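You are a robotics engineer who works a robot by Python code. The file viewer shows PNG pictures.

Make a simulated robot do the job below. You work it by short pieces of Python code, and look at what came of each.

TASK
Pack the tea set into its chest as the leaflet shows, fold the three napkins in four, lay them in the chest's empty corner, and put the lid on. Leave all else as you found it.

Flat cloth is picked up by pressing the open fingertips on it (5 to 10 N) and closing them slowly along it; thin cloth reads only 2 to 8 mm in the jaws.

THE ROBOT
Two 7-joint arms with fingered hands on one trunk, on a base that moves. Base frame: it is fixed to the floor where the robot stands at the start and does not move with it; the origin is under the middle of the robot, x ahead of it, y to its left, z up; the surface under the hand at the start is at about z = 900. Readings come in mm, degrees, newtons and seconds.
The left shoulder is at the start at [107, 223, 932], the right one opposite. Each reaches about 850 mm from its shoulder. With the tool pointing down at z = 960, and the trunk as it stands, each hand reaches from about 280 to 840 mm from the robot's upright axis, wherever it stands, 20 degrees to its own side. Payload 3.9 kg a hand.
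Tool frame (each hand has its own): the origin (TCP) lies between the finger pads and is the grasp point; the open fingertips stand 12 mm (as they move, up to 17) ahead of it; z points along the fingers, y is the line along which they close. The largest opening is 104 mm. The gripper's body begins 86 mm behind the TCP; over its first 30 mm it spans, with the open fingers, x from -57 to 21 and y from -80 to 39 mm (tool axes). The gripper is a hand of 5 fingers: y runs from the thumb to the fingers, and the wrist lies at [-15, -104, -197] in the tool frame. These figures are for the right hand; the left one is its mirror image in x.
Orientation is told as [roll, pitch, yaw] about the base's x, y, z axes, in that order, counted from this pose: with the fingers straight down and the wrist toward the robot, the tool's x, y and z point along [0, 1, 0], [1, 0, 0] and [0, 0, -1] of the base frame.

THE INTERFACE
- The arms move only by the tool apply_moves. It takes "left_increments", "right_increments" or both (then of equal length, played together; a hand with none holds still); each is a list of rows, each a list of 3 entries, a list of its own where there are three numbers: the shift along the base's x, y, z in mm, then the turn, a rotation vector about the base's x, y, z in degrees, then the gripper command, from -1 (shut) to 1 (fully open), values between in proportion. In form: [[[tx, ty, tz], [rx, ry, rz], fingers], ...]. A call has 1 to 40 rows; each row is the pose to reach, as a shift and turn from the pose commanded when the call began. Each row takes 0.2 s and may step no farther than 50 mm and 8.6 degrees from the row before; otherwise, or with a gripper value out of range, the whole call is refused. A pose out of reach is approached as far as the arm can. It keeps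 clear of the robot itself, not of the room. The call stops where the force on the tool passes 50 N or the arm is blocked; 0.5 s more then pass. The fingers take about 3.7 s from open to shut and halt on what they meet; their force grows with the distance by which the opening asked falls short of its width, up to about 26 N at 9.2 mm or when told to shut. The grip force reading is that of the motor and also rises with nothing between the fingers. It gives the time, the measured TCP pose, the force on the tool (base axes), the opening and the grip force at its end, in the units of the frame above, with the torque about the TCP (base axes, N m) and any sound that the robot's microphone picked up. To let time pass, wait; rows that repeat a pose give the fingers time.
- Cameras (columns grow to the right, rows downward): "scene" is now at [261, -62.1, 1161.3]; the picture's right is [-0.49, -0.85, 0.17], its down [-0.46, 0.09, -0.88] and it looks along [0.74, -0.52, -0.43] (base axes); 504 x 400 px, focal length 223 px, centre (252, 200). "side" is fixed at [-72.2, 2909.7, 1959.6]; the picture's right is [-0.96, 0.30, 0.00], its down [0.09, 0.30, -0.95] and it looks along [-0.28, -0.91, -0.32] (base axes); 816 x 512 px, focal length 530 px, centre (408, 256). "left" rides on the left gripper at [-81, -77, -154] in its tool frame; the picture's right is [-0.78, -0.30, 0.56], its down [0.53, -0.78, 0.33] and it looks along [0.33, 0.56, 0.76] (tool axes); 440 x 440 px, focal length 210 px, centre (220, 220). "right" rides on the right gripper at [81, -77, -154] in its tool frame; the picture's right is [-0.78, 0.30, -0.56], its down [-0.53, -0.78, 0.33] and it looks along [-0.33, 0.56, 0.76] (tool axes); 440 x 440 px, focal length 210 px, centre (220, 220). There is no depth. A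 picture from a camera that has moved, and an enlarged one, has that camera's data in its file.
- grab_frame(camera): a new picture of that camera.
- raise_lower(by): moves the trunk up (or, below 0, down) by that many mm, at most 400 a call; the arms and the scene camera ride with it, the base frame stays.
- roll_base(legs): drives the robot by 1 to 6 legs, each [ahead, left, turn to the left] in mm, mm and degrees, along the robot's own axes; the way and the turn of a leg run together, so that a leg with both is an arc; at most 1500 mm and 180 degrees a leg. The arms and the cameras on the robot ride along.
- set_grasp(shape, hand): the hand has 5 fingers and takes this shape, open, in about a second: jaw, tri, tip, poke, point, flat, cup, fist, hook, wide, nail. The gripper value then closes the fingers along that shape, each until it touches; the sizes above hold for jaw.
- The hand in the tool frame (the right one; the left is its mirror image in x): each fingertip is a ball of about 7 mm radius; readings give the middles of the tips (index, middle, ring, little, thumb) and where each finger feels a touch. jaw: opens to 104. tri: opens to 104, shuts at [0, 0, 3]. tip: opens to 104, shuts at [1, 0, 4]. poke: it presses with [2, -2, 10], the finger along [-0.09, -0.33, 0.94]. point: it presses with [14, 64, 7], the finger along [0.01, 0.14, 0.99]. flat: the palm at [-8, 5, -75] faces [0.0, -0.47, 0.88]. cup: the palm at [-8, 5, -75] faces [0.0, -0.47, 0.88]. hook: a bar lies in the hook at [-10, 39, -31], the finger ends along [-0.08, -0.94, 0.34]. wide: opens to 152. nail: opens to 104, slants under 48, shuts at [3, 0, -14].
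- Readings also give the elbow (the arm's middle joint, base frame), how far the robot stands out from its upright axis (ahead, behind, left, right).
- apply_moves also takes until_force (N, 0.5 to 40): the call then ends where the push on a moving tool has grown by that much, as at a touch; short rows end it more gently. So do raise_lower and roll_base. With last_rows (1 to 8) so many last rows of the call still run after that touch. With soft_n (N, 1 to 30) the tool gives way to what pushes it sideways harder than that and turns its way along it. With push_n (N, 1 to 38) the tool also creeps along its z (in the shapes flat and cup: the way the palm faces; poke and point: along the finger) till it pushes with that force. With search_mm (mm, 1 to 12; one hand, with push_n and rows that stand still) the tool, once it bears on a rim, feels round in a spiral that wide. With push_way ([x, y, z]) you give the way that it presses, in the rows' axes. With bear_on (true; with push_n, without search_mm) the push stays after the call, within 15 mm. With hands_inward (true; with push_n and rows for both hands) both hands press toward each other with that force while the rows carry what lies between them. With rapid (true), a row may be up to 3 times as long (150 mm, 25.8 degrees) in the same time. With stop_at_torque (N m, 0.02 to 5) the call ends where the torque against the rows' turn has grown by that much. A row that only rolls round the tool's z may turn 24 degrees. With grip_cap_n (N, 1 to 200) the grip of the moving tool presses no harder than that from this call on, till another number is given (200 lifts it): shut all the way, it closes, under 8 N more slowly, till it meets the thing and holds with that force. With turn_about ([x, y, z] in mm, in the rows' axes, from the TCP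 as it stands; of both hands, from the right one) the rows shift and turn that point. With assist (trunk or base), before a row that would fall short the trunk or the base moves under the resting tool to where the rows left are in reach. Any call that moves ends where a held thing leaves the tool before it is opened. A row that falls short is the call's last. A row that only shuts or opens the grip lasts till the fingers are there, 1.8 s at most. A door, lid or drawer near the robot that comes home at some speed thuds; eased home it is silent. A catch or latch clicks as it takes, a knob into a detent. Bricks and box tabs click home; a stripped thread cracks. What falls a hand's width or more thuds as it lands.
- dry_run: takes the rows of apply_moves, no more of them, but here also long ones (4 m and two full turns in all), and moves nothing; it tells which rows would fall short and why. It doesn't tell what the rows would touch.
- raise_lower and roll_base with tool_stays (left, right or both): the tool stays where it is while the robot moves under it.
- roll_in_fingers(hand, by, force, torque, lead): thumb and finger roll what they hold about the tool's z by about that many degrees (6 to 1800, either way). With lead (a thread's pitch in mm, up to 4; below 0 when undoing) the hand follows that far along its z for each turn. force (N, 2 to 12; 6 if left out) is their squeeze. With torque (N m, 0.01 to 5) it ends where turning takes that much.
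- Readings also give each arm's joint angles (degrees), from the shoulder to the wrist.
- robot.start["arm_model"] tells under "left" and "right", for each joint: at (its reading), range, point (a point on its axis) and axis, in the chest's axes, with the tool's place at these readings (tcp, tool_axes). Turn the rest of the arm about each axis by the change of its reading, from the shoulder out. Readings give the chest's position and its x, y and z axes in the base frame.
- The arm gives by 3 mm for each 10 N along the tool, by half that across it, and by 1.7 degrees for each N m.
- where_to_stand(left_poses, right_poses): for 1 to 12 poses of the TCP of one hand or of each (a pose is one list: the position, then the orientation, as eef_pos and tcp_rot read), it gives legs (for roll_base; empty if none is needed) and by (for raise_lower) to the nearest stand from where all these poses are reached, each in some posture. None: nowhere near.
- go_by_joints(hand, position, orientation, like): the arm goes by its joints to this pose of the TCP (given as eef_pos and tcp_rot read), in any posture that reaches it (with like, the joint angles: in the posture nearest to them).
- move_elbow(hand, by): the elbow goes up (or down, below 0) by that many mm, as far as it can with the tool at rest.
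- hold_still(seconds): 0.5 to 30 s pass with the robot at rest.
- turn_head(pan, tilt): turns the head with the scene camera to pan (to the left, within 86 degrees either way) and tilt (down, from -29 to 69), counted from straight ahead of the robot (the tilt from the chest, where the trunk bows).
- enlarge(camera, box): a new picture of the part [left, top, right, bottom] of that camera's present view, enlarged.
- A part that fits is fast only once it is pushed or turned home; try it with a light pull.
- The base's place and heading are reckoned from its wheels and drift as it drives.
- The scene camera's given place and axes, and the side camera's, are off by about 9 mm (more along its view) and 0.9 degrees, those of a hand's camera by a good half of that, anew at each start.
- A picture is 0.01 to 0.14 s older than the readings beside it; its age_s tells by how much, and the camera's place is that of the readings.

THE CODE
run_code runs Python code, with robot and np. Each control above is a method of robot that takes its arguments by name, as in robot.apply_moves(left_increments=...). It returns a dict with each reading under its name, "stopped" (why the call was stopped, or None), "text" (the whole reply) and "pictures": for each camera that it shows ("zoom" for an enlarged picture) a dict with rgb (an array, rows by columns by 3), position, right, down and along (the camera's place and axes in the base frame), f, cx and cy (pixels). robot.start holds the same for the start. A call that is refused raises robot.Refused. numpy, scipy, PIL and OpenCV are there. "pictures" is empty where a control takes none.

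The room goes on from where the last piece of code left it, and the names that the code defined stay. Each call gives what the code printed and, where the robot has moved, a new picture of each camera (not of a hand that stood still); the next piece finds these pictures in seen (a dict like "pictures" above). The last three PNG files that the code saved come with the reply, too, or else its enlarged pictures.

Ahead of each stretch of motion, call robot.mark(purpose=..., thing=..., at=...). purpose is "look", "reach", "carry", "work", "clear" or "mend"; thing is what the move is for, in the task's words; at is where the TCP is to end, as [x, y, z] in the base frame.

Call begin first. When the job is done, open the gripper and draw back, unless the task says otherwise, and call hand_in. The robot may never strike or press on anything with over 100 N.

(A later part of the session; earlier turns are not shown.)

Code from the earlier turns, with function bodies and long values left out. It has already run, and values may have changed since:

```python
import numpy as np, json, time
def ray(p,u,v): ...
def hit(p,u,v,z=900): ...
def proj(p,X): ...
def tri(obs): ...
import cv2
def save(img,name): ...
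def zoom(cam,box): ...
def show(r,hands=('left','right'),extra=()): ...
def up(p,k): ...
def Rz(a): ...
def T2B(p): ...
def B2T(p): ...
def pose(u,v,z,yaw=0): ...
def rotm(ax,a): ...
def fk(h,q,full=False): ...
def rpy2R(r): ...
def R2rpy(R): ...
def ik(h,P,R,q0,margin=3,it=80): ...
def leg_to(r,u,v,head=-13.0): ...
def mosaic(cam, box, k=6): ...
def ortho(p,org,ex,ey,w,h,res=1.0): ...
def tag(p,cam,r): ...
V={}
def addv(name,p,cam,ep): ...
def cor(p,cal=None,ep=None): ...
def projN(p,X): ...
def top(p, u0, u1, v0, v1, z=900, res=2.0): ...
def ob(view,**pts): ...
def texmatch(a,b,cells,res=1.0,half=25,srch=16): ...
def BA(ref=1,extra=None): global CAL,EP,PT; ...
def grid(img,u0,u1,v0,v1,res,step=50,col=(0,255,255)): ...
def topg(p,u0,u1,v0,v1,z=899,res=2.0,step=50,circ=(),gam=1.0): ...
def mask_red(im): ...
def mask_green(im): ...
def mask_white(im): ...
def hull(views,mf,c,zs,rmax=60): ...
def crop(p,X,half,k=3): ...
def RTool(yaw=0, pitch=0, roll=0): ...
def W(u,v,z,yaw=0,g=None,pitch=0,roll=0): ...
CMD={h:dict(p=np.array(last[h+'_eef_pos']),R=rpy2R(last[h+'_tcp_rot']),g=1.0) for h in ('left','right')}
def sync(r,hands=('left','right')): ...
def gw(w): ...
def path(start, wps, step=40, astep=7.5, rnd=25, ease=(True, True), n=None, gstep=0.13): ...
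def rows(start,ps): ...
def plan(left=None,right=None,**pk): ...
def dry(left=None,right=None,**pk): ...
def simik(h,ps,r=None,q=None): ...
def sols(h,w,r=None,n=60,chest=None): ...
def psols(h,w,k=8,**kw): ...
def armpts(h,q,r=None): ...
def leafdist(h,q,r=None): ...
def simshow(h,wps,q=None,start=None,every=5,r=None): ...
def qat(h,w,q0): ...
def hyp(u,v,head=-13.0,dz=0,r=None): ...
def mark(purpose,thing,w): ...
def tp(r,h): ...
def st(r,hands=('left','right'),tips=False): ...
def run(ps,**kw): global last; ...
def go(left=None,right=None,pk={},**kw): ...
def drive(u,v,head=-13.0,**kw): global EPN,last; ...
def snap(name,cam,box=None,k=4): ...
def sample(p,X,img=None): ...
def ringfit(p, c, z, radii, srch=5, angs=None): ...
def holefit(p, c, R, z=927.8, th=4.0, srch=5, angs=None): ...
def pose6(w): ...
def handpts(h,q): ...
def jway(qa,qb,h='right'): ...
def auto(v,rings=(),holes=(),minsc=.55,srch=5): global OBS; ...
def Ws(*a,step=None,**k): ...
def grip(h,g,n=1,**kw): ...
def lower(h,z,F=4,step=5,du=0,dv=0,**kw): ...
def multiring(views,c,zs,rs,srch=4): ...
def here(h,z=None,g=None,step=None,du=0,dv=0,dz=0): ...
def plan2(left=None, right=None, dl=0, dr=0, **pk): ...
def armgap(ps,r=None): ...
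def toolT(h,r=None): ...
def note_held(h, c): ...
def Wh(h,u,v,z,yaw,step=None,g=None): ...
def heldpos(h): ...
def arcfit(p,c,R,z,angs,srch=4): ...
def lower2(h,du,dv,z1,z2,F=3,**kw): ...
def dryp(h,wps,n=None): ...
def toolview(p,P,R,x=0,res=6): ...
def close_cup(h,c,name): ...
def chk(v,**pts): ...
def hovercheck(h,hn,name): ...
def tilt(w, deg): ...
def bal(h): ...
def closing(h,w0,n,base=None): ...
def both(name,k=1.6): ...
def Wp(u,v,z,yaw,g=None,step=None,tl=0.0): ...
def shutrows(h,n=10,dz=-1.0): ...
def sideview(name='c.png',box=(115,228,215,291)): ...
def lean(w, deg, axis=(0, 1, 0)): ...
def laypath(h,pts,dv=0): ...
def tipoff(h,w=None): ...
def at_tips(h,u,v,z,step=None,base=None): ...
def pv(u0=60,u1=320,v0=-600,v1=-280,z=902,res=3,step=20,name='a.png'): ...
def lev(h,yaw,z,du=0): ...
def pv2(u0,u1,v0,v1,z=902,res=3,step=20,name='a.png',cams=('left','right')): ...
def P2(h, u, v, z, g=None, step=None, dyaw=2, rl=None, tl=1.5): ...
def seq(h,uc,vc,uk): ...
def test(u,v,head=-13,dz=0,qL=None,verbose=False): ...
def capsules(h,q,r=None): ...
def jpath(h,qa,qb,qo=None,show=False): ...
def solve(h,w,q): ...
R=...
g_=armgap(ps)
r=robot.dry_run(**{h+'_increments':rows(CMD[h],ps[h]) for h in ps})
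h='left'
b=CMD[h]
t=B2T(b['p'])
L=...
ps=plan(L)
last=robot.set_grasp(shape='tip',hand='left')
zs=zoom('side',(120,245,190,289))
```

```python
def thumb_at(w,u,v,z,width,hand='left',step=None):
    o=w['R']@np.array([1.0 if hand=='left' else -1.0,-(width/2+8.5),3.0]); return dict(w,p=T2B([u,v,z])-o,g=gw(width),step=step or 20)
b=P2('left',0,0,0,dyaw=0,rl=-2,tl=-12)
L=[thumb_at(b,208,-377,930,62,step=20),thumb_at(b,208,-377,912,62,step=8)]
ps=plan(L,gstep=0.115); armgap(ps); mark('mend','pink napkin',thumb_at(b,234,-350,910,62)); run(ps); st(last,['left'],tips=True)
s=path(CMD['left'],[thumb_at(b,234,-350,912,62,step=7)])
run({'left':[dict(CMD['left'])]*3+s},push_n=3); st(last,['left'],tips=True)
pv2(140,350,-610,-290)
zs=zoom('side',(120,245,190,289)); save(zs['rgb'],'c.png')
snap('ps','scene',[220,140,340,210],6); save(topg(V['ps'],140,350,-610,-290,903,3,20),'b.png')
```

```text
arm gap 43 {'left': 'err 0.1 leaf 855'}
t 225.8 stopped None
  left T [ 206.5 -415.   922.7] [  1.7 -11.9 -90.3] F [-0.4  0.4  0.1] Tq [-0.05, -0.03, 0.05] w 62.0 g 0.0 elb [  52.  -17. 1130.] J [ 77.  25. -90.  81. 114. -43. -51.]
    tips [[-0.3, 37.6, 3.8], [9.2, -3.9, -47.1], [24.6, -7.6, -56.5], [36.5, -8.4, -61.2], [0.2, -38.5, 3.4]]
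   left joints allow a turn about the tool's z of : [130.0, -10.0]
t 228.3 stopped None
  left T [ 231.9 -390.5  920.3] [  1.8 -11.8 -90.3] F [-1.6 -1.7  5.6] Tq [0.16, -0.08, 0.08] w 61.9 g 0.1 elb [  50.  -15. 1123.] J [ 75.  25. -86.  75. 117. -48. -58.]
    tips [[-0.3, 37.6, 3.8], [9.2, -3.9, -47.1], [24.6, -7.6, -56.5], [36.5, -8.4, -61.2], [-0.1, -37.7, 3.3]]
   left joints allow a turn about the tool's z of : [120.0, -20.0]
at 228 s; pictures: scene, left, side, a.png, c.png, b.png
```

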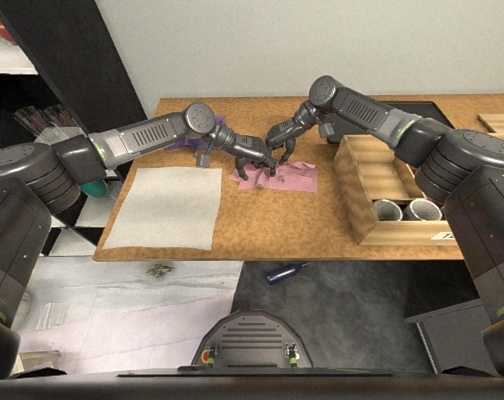

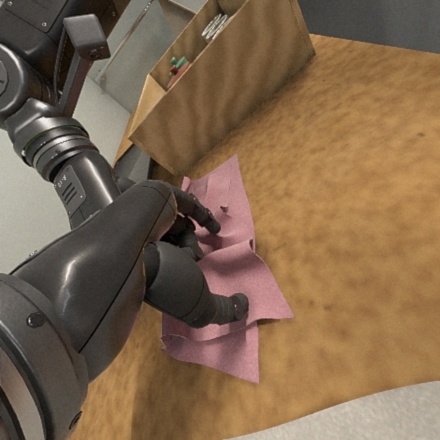

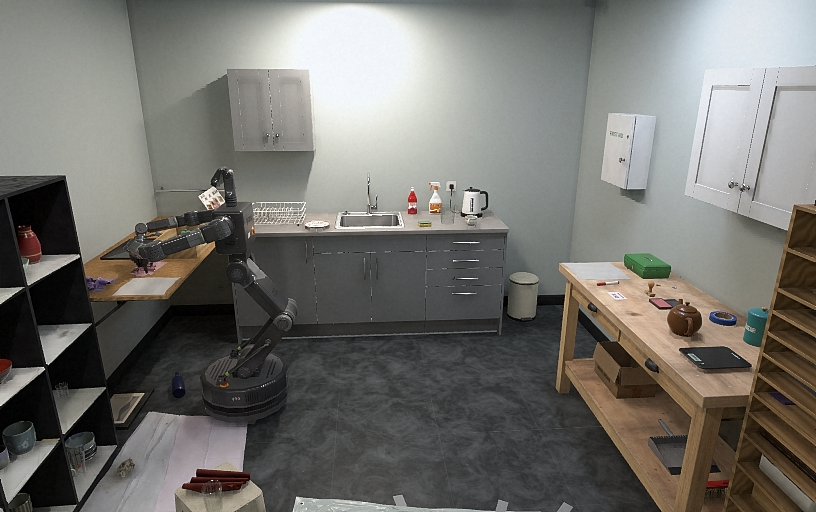

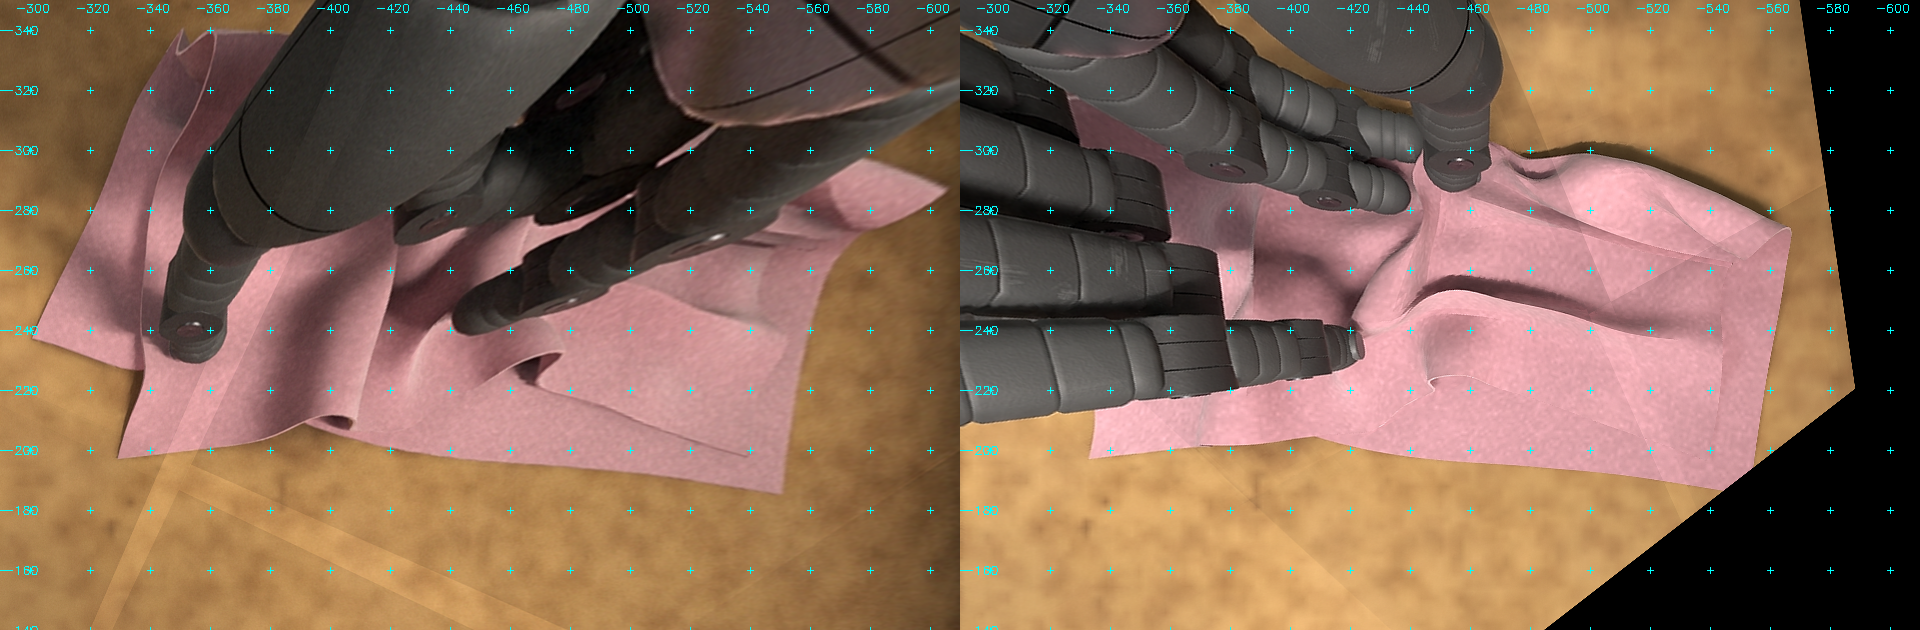

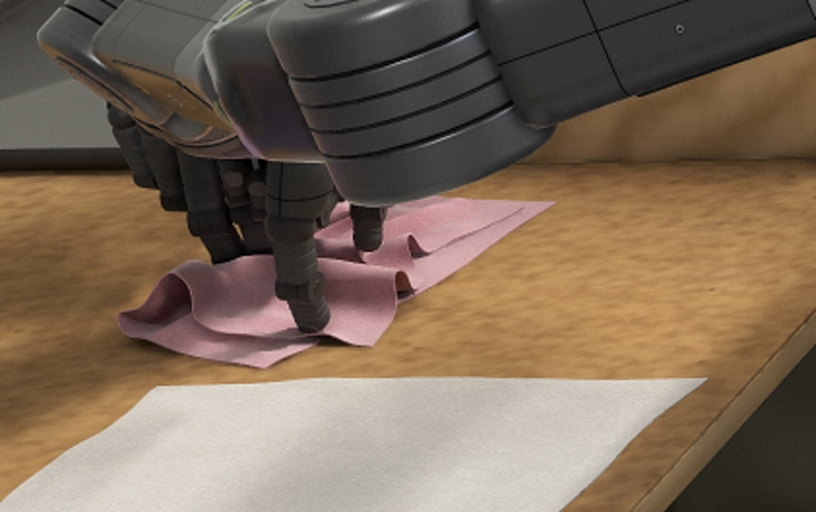

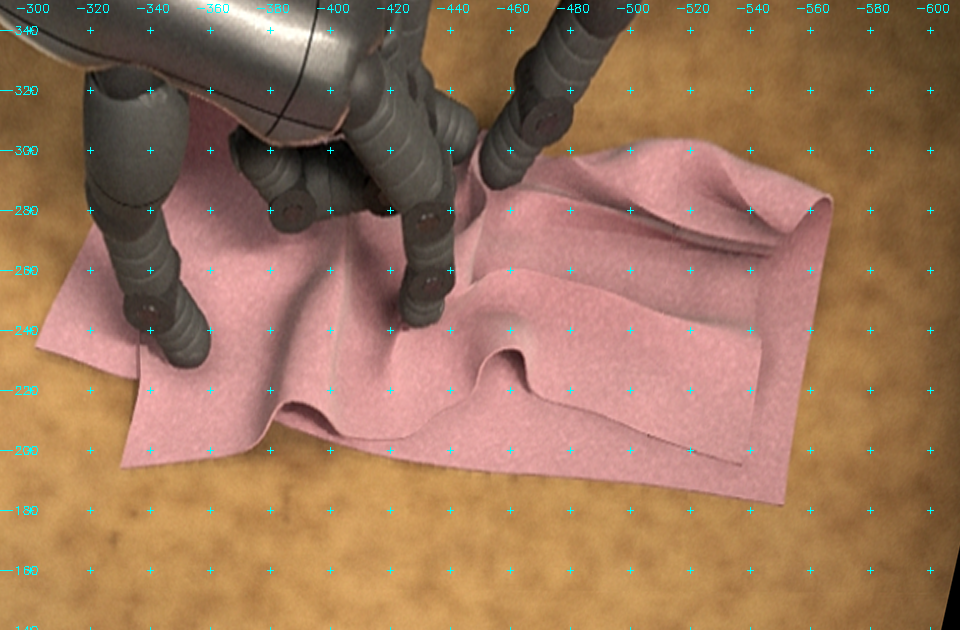

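```python
h='left'
L=[here(h,938,step=10),P2(h,214,-415,940,g=gw(32),step=15,dyaw=-10,rl=-4,tl=1.5),P2(h,209,-424,930,step=10,dyaw=-10,rl=-4,tl=1.5),P2(h,209,-424,914.5,step=8,dyaw=-10,rl=-4,tl=1.5)]
ps=plan(L,gstep=0.115); armgap(ps); mark('reach','pink napkin',W(209,-424,912)); run(ps); st(last,[h]); T0=np.array(last['left_torque']) if 'left_torque' in last else None
F0={k:last[k] for k in last if k.startswith('left') and ('force' in k or 'torque' in k)}; print(F0)
run({h:[dict(CMD[h])]*4},push_n=8); st(last,[h],tips=True); print(bal(h))
pv2(140,350,-610,-290)
zs=zoom('side',(120,245,190,289)); save(zs['rgb'],'c.png')
zs=zoom('scene',(225,140,335,205)); save(cv2.resize(zs['rgb'],None,fx=2,fy=2),'b.png')
```

```text
arm gap 19 {'left': 'err 0.5 leaf 847'}
t 231.2 stopped None
  left T [ 210.5 -422.7  913.3] [  4.1   1.8 -99.6] F [-0.6  0.8  3.9] Tq [-0.13, 0.04, 0.01] w 31.0 g 0.1 elb [  72.  -64. 1154.] J [ 82.  16. -94.  75. 109. -53. -52.]
   left_touch : [[-3.2, 22.8, 11.7], None, None, None, None]
   left joints allow a turn about the tool's z of : [80.0, -200.0]
{'left_ft_force': [-0.4, 0.9, 3.9], 'left_ft_torque': [-0.13, 0.04, 0.01], 'left_grip_force': 0.1}
t 232.6 stopped None
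  left T [ 210.8 -422.8  912.8] [  4.1   1.6 -99.6] F [-1.2  2.5  8.3] Tq [-0.17, 0.05, 0.0] w 32.6 g 0.0 elb [  73.  -65. 1153.] J [ 82.  16. -94.  74. 109. -53. -52.]
    tips [[-0.4, 21.4, 3.7], [9.2, -3.9, -47.1], [25.0, -6.9, -54.4], [36.5, -8.4, -61.2], [0.3, -23.7, 3.5]]
   left_mean force : [-0.98, 1.98, 6.49]
   left_touch : [[-4.3, 23.0, 11.6], None, None, None, None]
   right_mean force : [-0.72, 0.98, 7.84]
   left joints allow a turn about the tool's z of : [80.0, -200.0]
left push 8.3 centre of pressure y 24 x 4 Fy -2.5
None
at 233 s; pictures: scene, left, side, a.png, c.png, b.png
```

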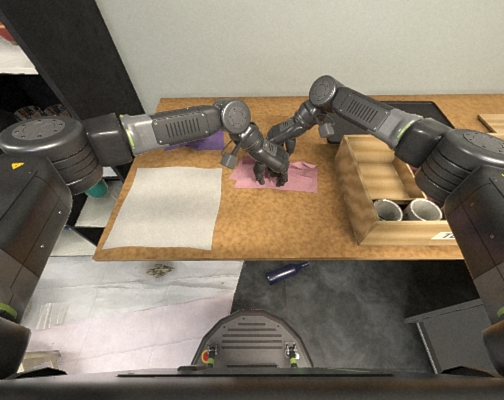

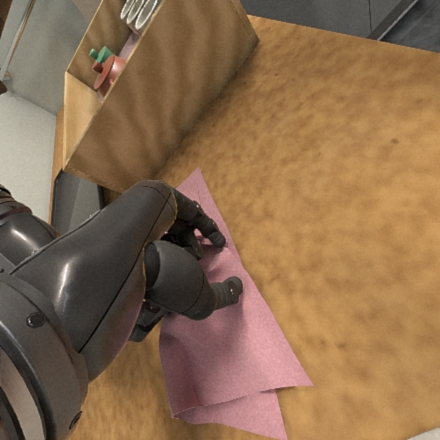

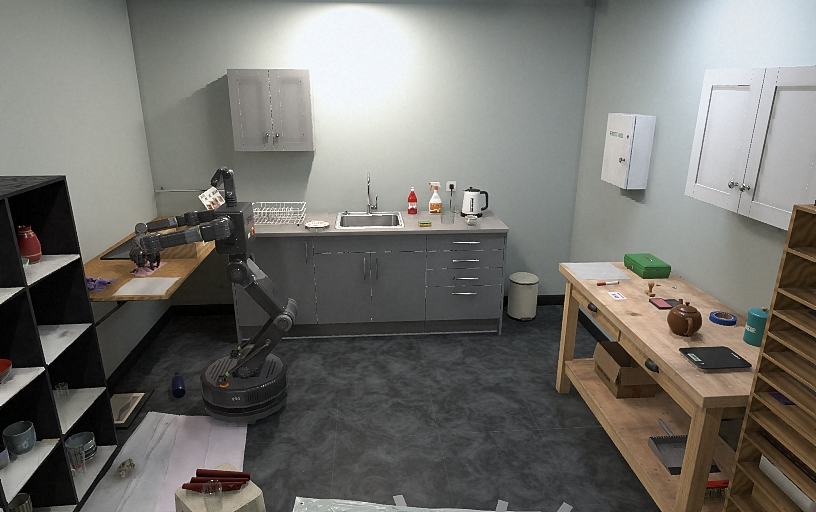

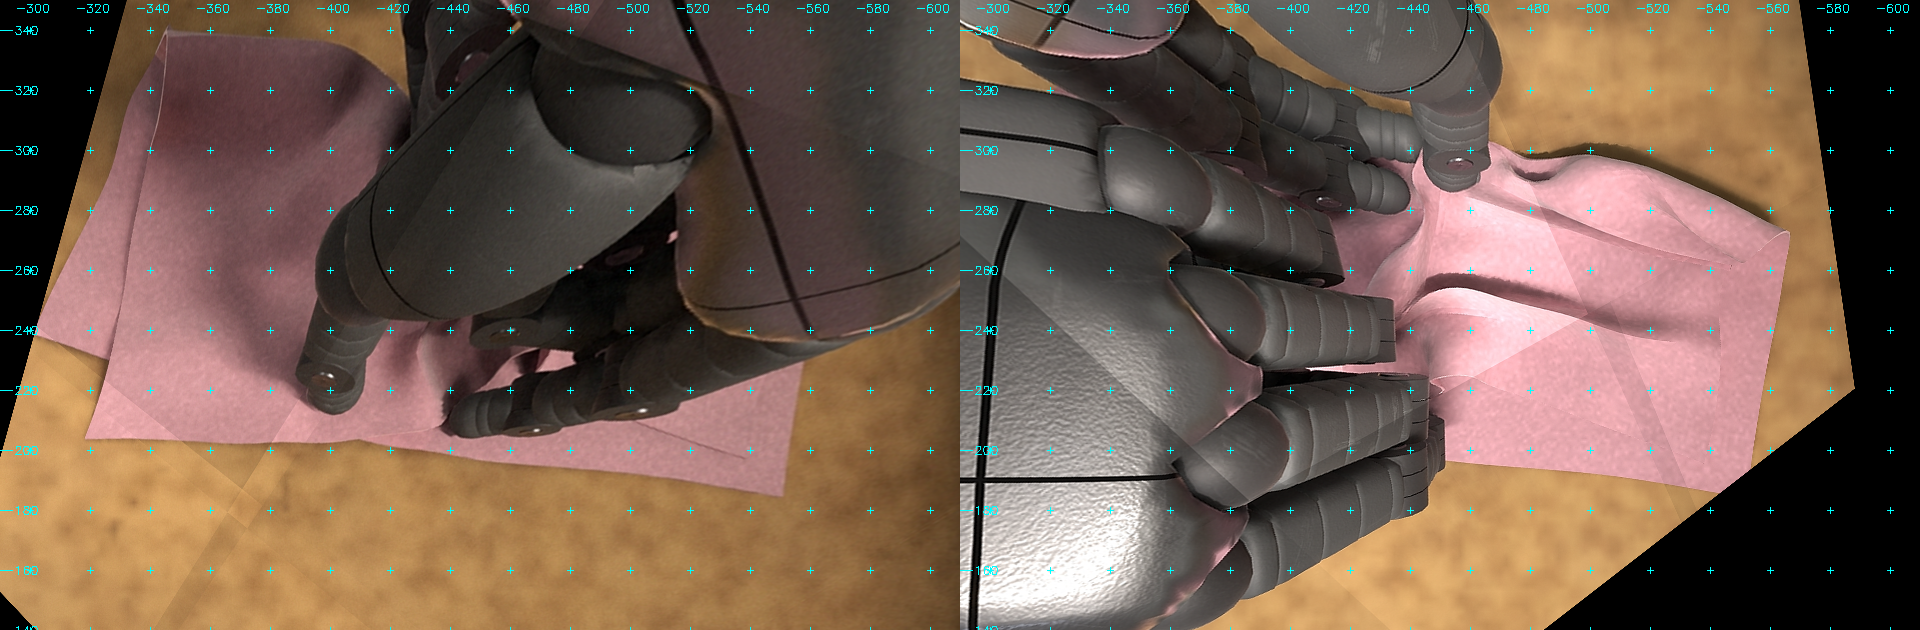

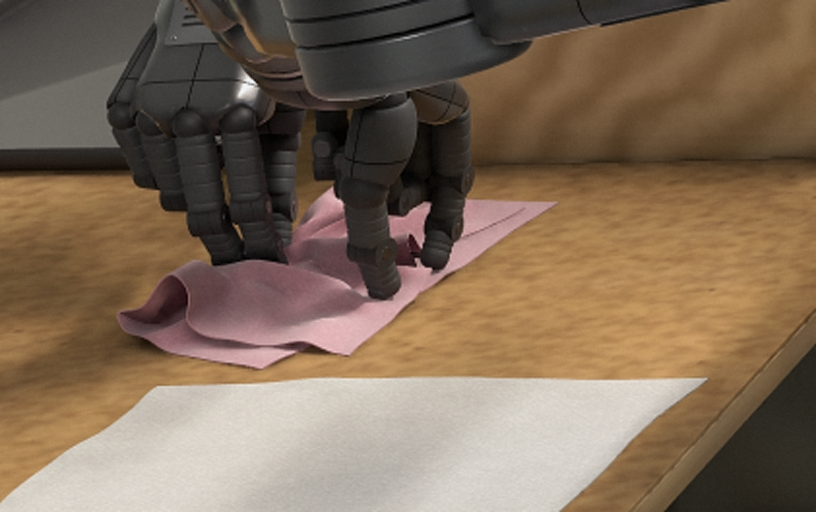

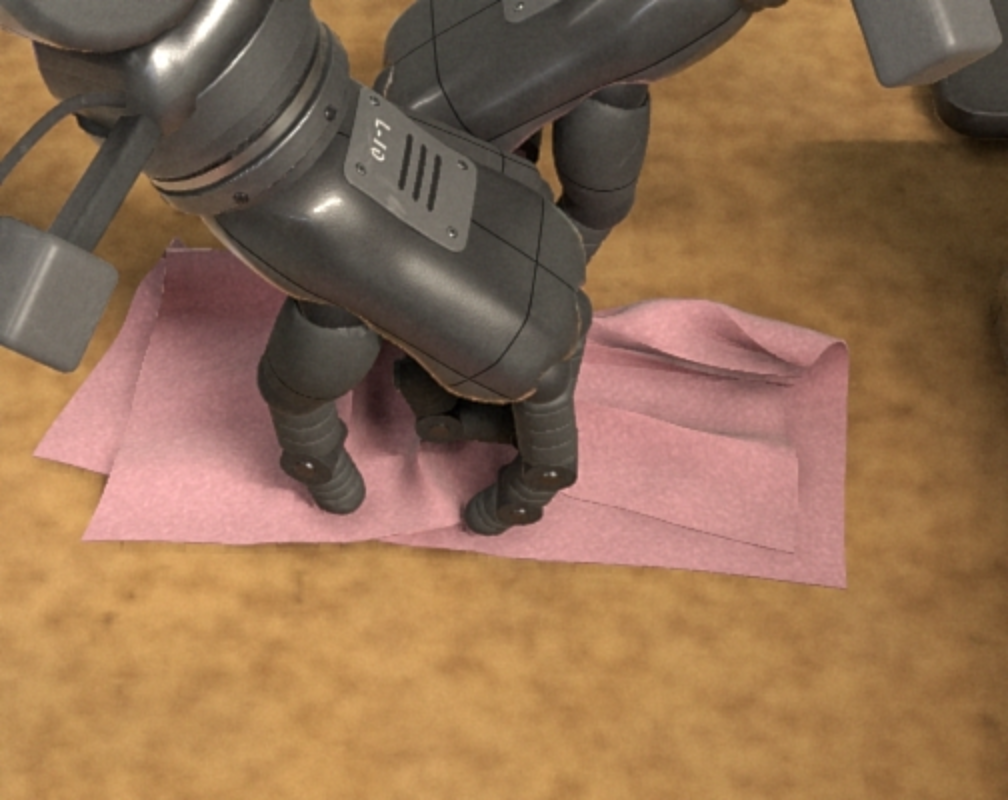

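```python
TB={'left':np.array([-0.04,0.0,0.02]),'right':np.array([0.0,-0.03,-0.01])}; FB={'left':np.array([-0.2,0.35,0.2]),'right':np.array([-0.25,0.1,-0.1])}
def bal2(h,pr=True):
    p,R=toolT(h); F=R.T@(np.array(last[h+'_ft_force'])-FB[h]); T=R.T@(np.array(last[h+'_ft_torque'])-TB[h])*1000
    y=(T[0]+11*F[1])/F[2]; x=(-T[1]+11*F[0])/F[2]
    if pr: print(h,'push %.1f cop y %.0f x %.0f Fy %.1f'%(-F[2],y,x,F[1]))
    return y
h='left'; w=tilt(dict(CMD[h]),-2.3)
run({h:path(CMD[h],[w],rnd=0,n=2)+[w]*2},push_n=8); st(last,[h],tips=True); bal2(h); bal2('right')
```

```text
t 233.5 stopped None
  left T [ 210.7 -422.   912.3] [   3.9   -0.2 -100.1] F [-0.5  3.6  8.5] Tq [-0.09, 0.02, -0.01] w 33.0 g 0.1 elb [  70.  -61. 1147.] J [ 81.  17. -93.  74. 110. -53. -55.]
    tips [[0.9, 22.7, 4.3], [9.2, -3.9, -47.1], [25.0, -6.9, -54.4], [36.5, -8.4, -61.2], [0.3, -23.7, 3.5]]
   left_mean force : [0.43, 3.2, 8.31]
   left_touch : [[-3.7, 24.9, 12.0], None, None, None, None]
   right_mean force : [-0.78, 0.63, 8.01]
   left joints allow a turn about the tool's z of : [80.0, -30.0]
left push 8.3 cop y 11 x 0 Fy -3.2
right push 7.9 cop y 16 x 5 Fy 0.5
at 234 s; pictures: scene, side
```

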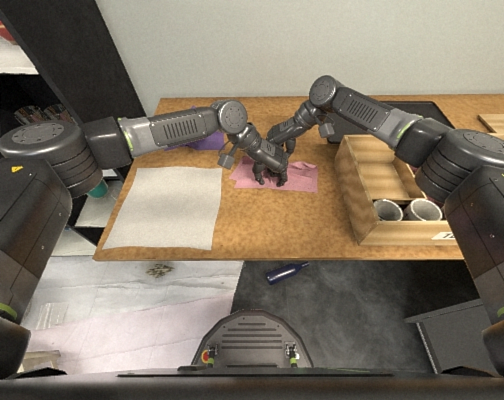

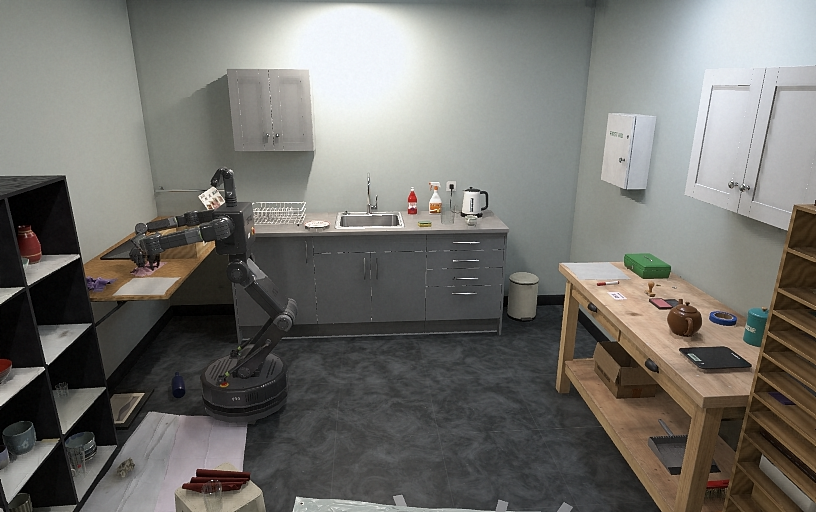

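```python
h='left'; w=tilt(dict(CMD[h]),-1.2); mark('work','pink napkin',w)
ps=[w,w]+[dict(w,p=w['p']+[0,0,-0.1*(i+1)],g=-1.0) for i in range(10)]
run({h:ps},push_n=9,grip_cap_n=7); st(last,[h],tips=True); bal2(h)
pv2(140,350,-610,-290)
zs=zoom('side',(120,245,190,289)); save(zs['rgb'],'c.png')
zs=zoom('scene',(225,140,335,205)); save(cv2.resize(zs['rgb'],None,fx=2,fy=2),'b.png')
```

```text
t 237.9 stopped None
  left T [ 211.  -421.7  913.5] [   4.    -1.3 -100. ] F [-1.1  4.5  9.9] Tq [0.12, -0.06, 0.05] w 0.0 g 7.4 elb [  69.  -58. 1144.] J [ 80.  17. -92.  74. 111. -53. -55.]
    tips [[-4.6, 1.7, 2.6], [9.6, -1.2, -59.4], [25.3, -5.0, -66.7], [36.5, -6.4, -71.0], [1.8, -11.8, 4.8]]
   left_touch : [None, None, None, None, [-0.7, -15.5, 12.7]]
   left joints allow a turn about the tool's z of : [80.0, -30.0]
left push 9.9 cop y -13 x 0 Fy -3.7
at 238 s; pictures: scene, left, side, a.png, c.png, b.png
```

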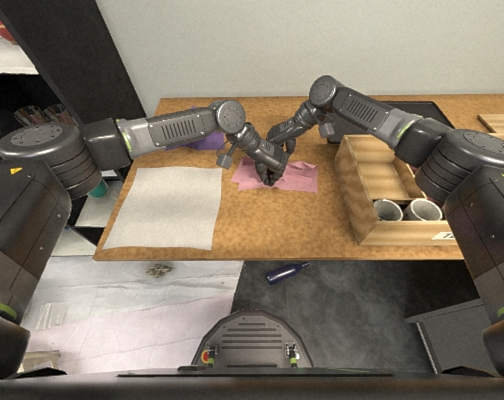

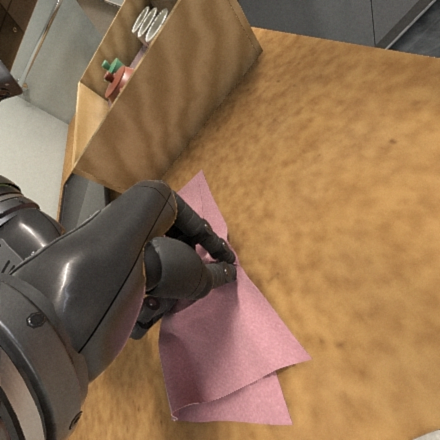

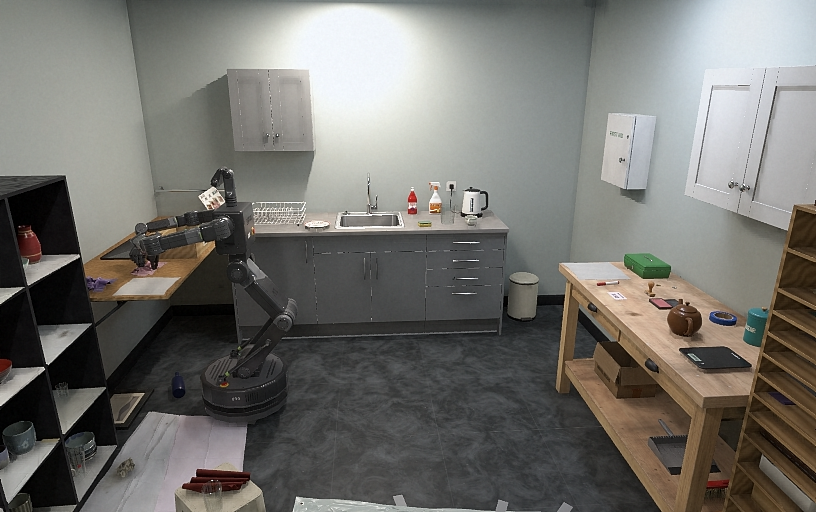

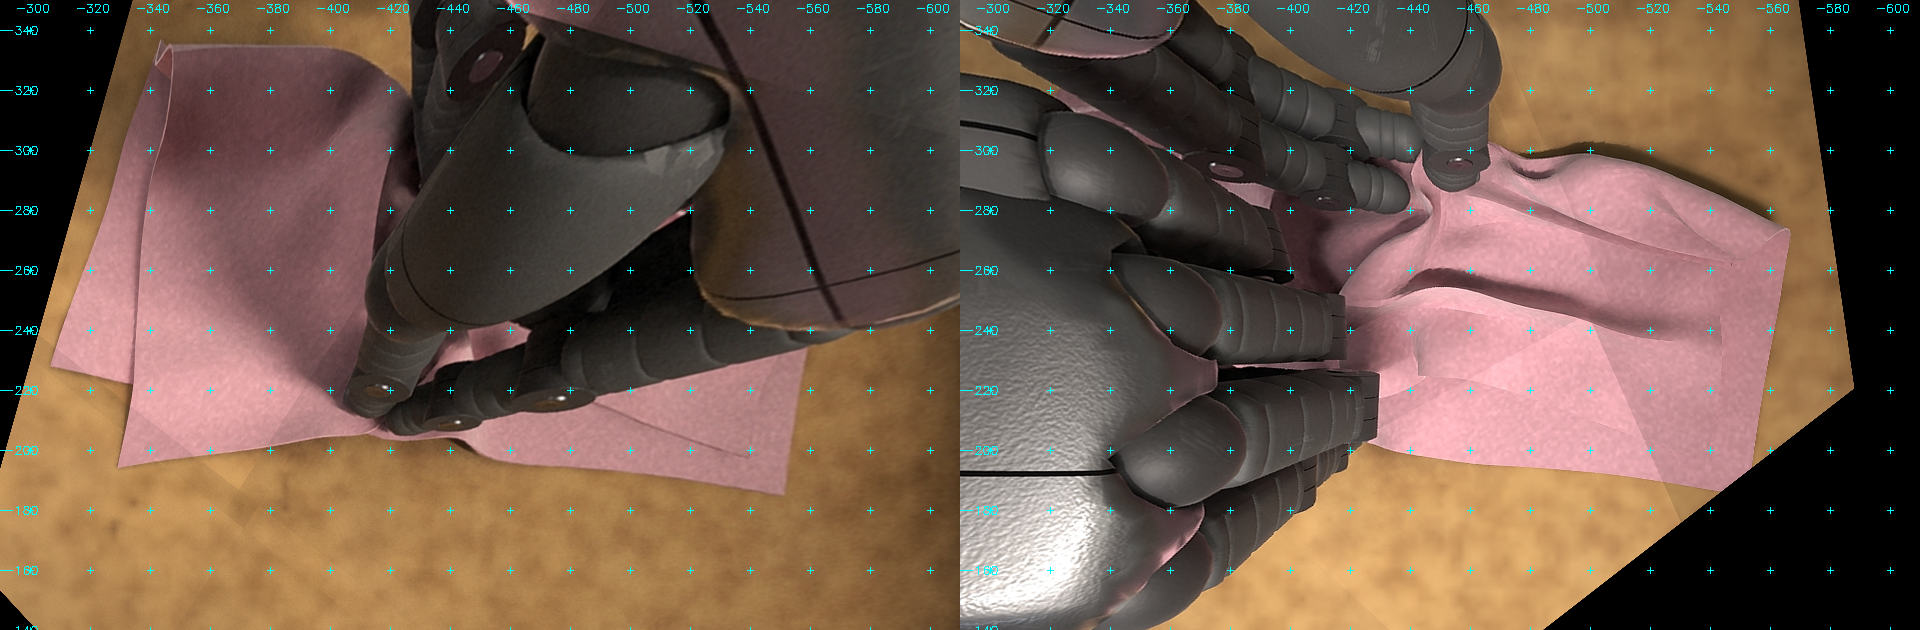

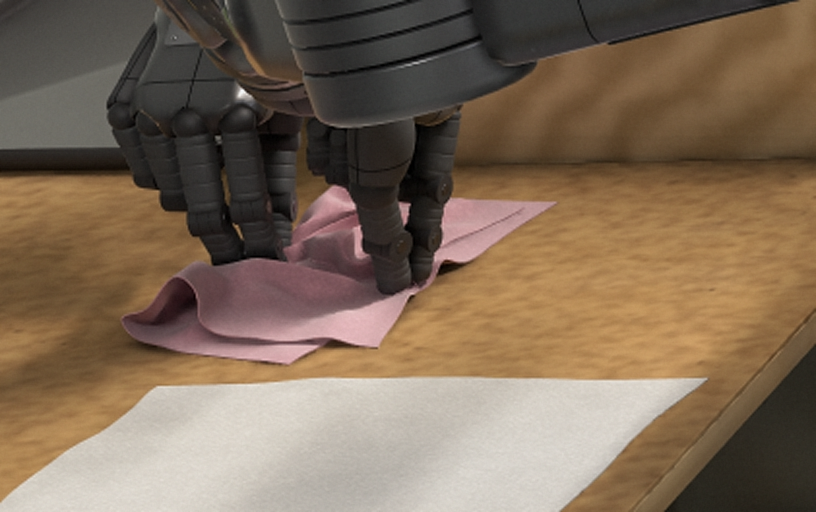

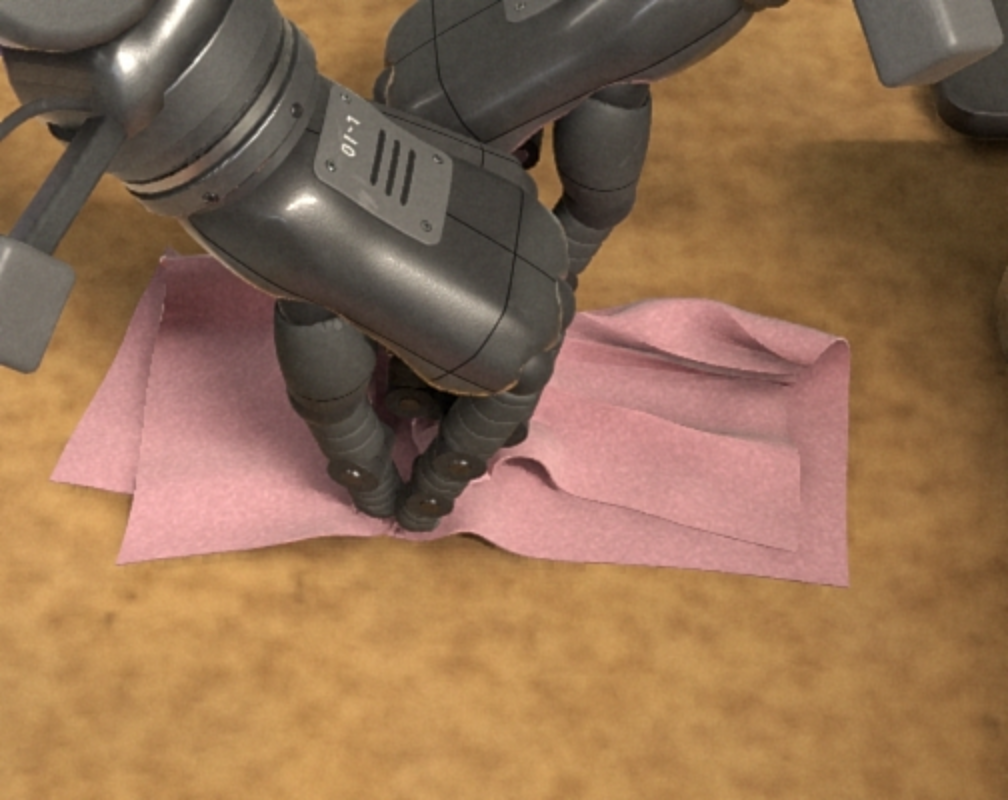

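```python
h='left'; mark('mend','pink napkin',W(208,-436,912))
b=dict(CMD[h]); y=b['R'][:,1].copy(); y[2]=0; y/=np.linalg.norm(y); n=7
ps=[dict(b,p=b['p']+y*14*(i+1)/n+[0,0,4.0*min(1,(i+1)/2)],g=gw(6+30*(i+1)/n)) for i in range(n)]
w=tilt(ps[-1],1.8); ps+=[tilt(ps[-1],0.9),w]
run({h:ps}); st(last,[h],tips=True)
run({h:[dict(CMD[h])]*5},push_n=8); st(last,[h],tips=True); bal2(h)
zs=zoom('scene',(225,140,335,205)); save(cv2.resize(zs['rgb'],None,fx=2,fy=2),'b.png')
zs=zoom('left',(170,190,290,330)); save(cv2.resize(zs['rgb'],None,fx=2,fy=2),'c.png')
```

```text
!! ended off the aim None {'left': array([-0.4,  0.3, -5.1])}
t 240.4 stopped None
  left T [ 208.1 -435.1  912.4] [   3.8    0.6 -100. ] F [-0.2  0.3  0.2] Tq [-0.03, -0.01, 0.01] w 30.0 g 2.2 elb [  73.  -71. 1148.] J [ 81.  15. -93.  74. 109. -53. -52.]
    tips [[-1.1, 14.4, 2.4], [8.3, -4.2, -51.5], [25.9, -7.8, -58.7], [35.9, -6.3, -65.1], [-0.2, -19.0, 1.2]]
   left joints allow a turn about the tool's z of : [70.0, -190.0]
t 241.6 stopped None
  left T [ 208.4 -436.7  912. ] [   4.     0.3 -100. ] F [-1.2  1.2  8.2] Tq [-0.07, 0.02, 0.03] w 24.8 g 0.4 elb [  73.  -73. 1146.] J [ 81.  15. -93.  73. 109. -53. -53.]
    tips [[-0.8, 15.5, 3.1], [7.7, -4.5, -49.7], [24.9, -6.2, -57.8], [37.2, -8.3, -62.7], [1.0, -22.3, 2.7]]
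   left_mean force : [-0.52, 1.32, 7.19]
   left_touch : [[-4.6, 16.3, 11.7], None, None, None, None]
   right_mean force : [-0.67, 1.09, 7.73]
   left joints allow a turn about the tool's z of : [70.0, -190.0]
left push 8.1 cop y 5 x -0 Fy -0.7
at 242 s; pictures: scene, left, side, b.png, c.png
```

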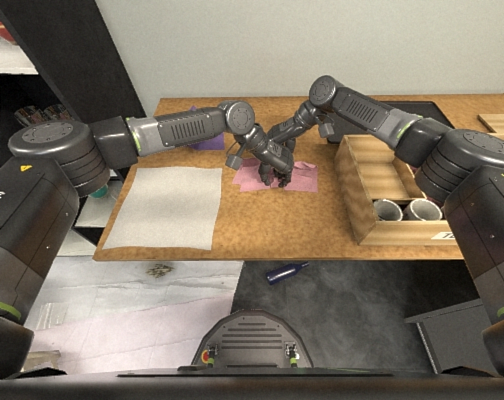

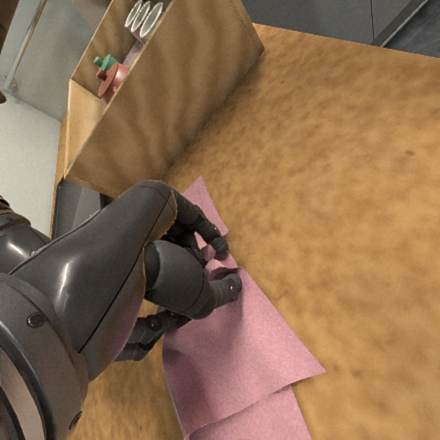

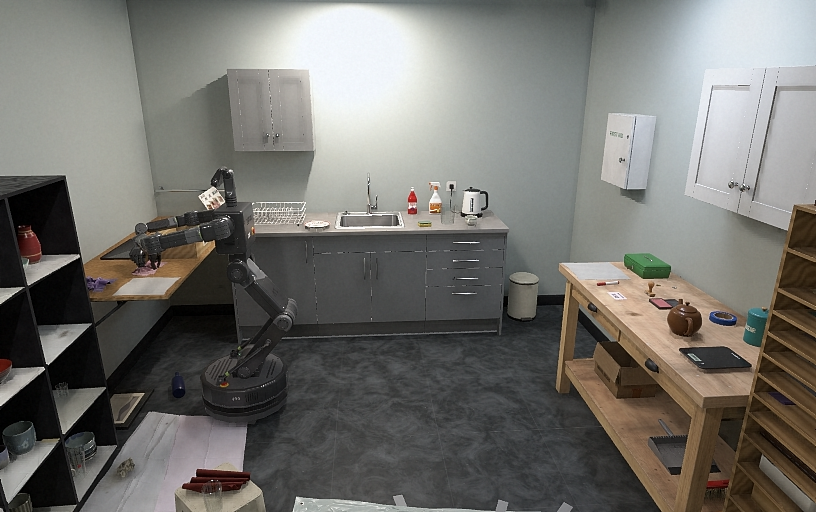

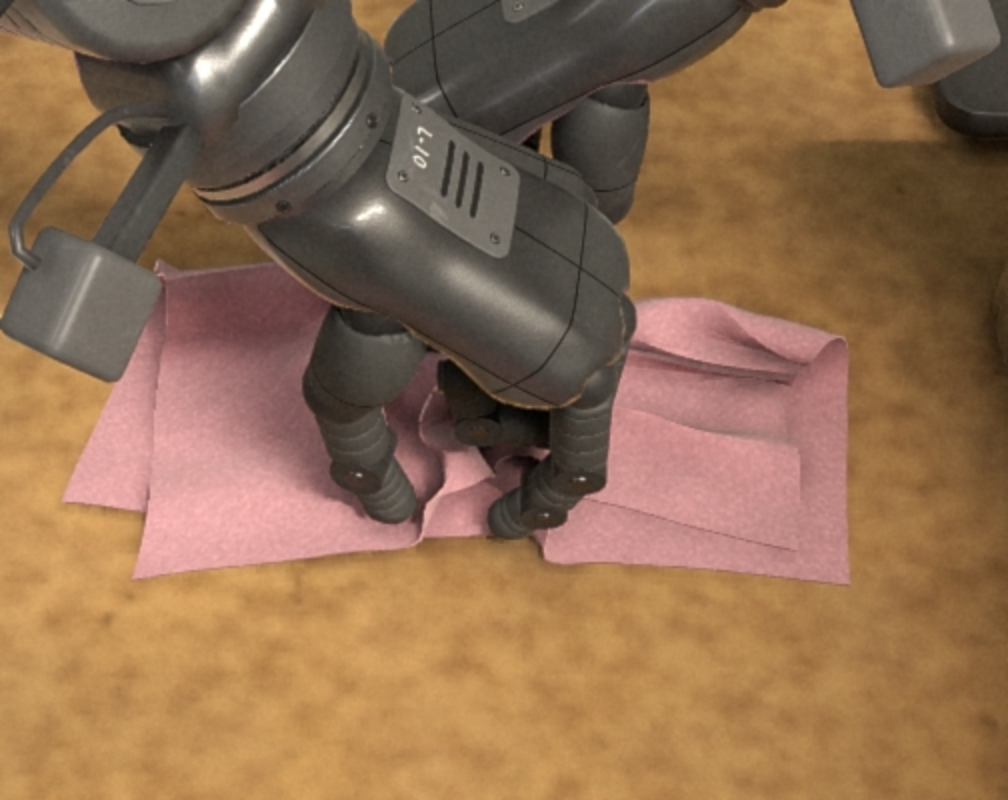

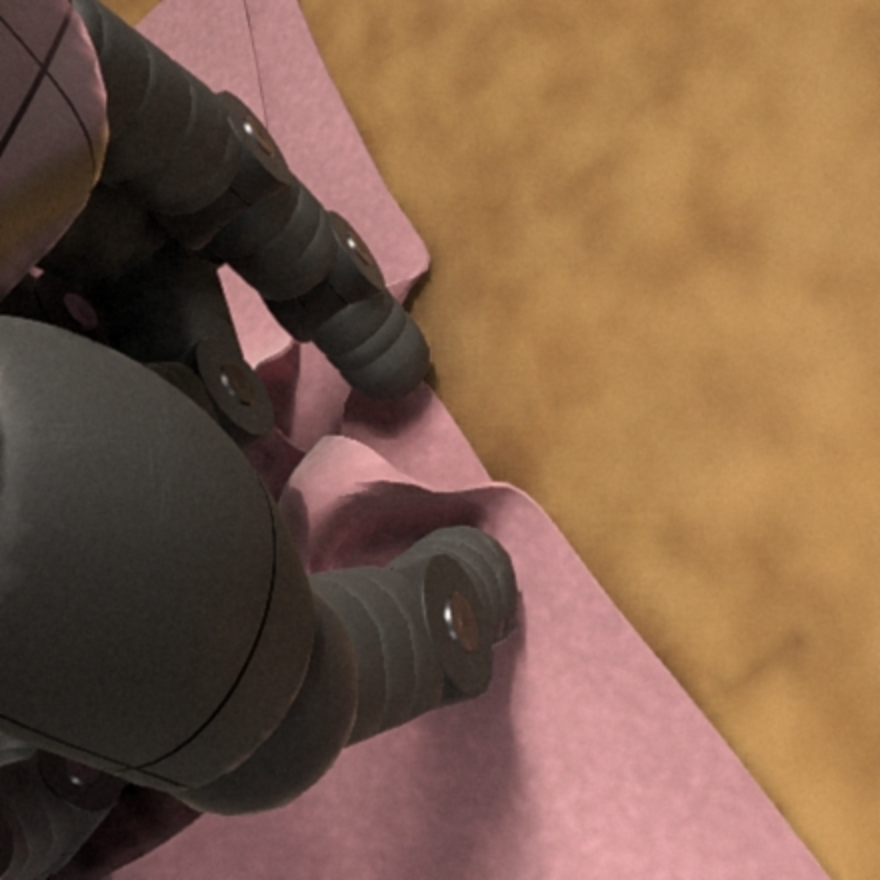

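```python
h='left'; b=dict(CMD[h]); t=B2T(b['p']); print(t)
L=[here(h,t[2]+9,step=5),here(h,t[2]+9,du=6.5,dv=3,step=5),here(h,t[2]+5.5,du=6.5,dv=3,step=5)]
ps=plan(L,rnd=0); armgap(ps); run(ps); st(last,[h],tips=True)
run({h:[dict(CMD[h])]*4},push_n=8); st(last,[h],tips=True); bal2(h)
zs=zoom('scene',(225,140,335,205)); save(cv2.resize(zs['rgb'],None,fx=2,fy=2),'b.png')
zs=zoom('left',(170,190,290,330)); save(cv2.resize(zs['rgb'],None,fx=2,fy=2),'c.png')
```

```text
[ 208.4 -436.7  912. ]
arm gap 26 {'left': 'err 0.1 leaf 835'}
!! ended off the aim stopped in row 4 (left hand): the held thing left the tool; the commanded pose is now the measured one {'left': array([ 0.1,  1.1, -3.8])}
t 243.2 stopped stopped in row 4 (left hand): the held thing left the tool; the commanded pose is now the measured one
  left T [ 215.  -432.6  913.7] [   3.8    0.5 -100. ] F [-0.4  0.4  0.4] Tq [-0.06, -0.01, 0.03] w 36.0 g 0.0 elb [  72.  -71. 1147.] J [ 81.  15. -92.  73. 109. -54. -54.]
    tips [[0.0, 24.9, 4.1], [9.3, -3.9, -48.5], [24.6, -7.2, -55.8], [35.9, -9.3, -62.1], [0.6, -25.8, 3.2]]
   left joints allow a turn about the tool's z of : [70.0, -190.0]
   stopped in row 4 (left hand) : the held thing left the tool; the commanded pose is now the measured one
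t 244.5 stopped None
  left T [ 214.8 -432.9  912.6] [   4.     0.  -100.2] F [-2.7  1.2  9.4] Tq [-0.22, 0.07, -0.03] w 36.8 g 0.1 elb [  72.  -72. 1144.] J [ 80.  15. -92.  72. 109. -54. -54.]
    tips [[0.1, 23.8, 3.9], [9.3, -3.9, -48.5], [24.6, -7.2, -55.8], [35.9, -9.3, -62.1], [0.6, -25.8, 3.2]]
   left_mean force : [-1.33, 0.73, 6.31]
   right_mean force : [-0.01, -0.2, 0.92]
   left joints allow a turn about the tool's z of : [70.0, -190.0]
left push 9.4 cop y 21 x 3 Fy -0.5
at 245 s; pictures: scene, left, side, b.png, c.png
```

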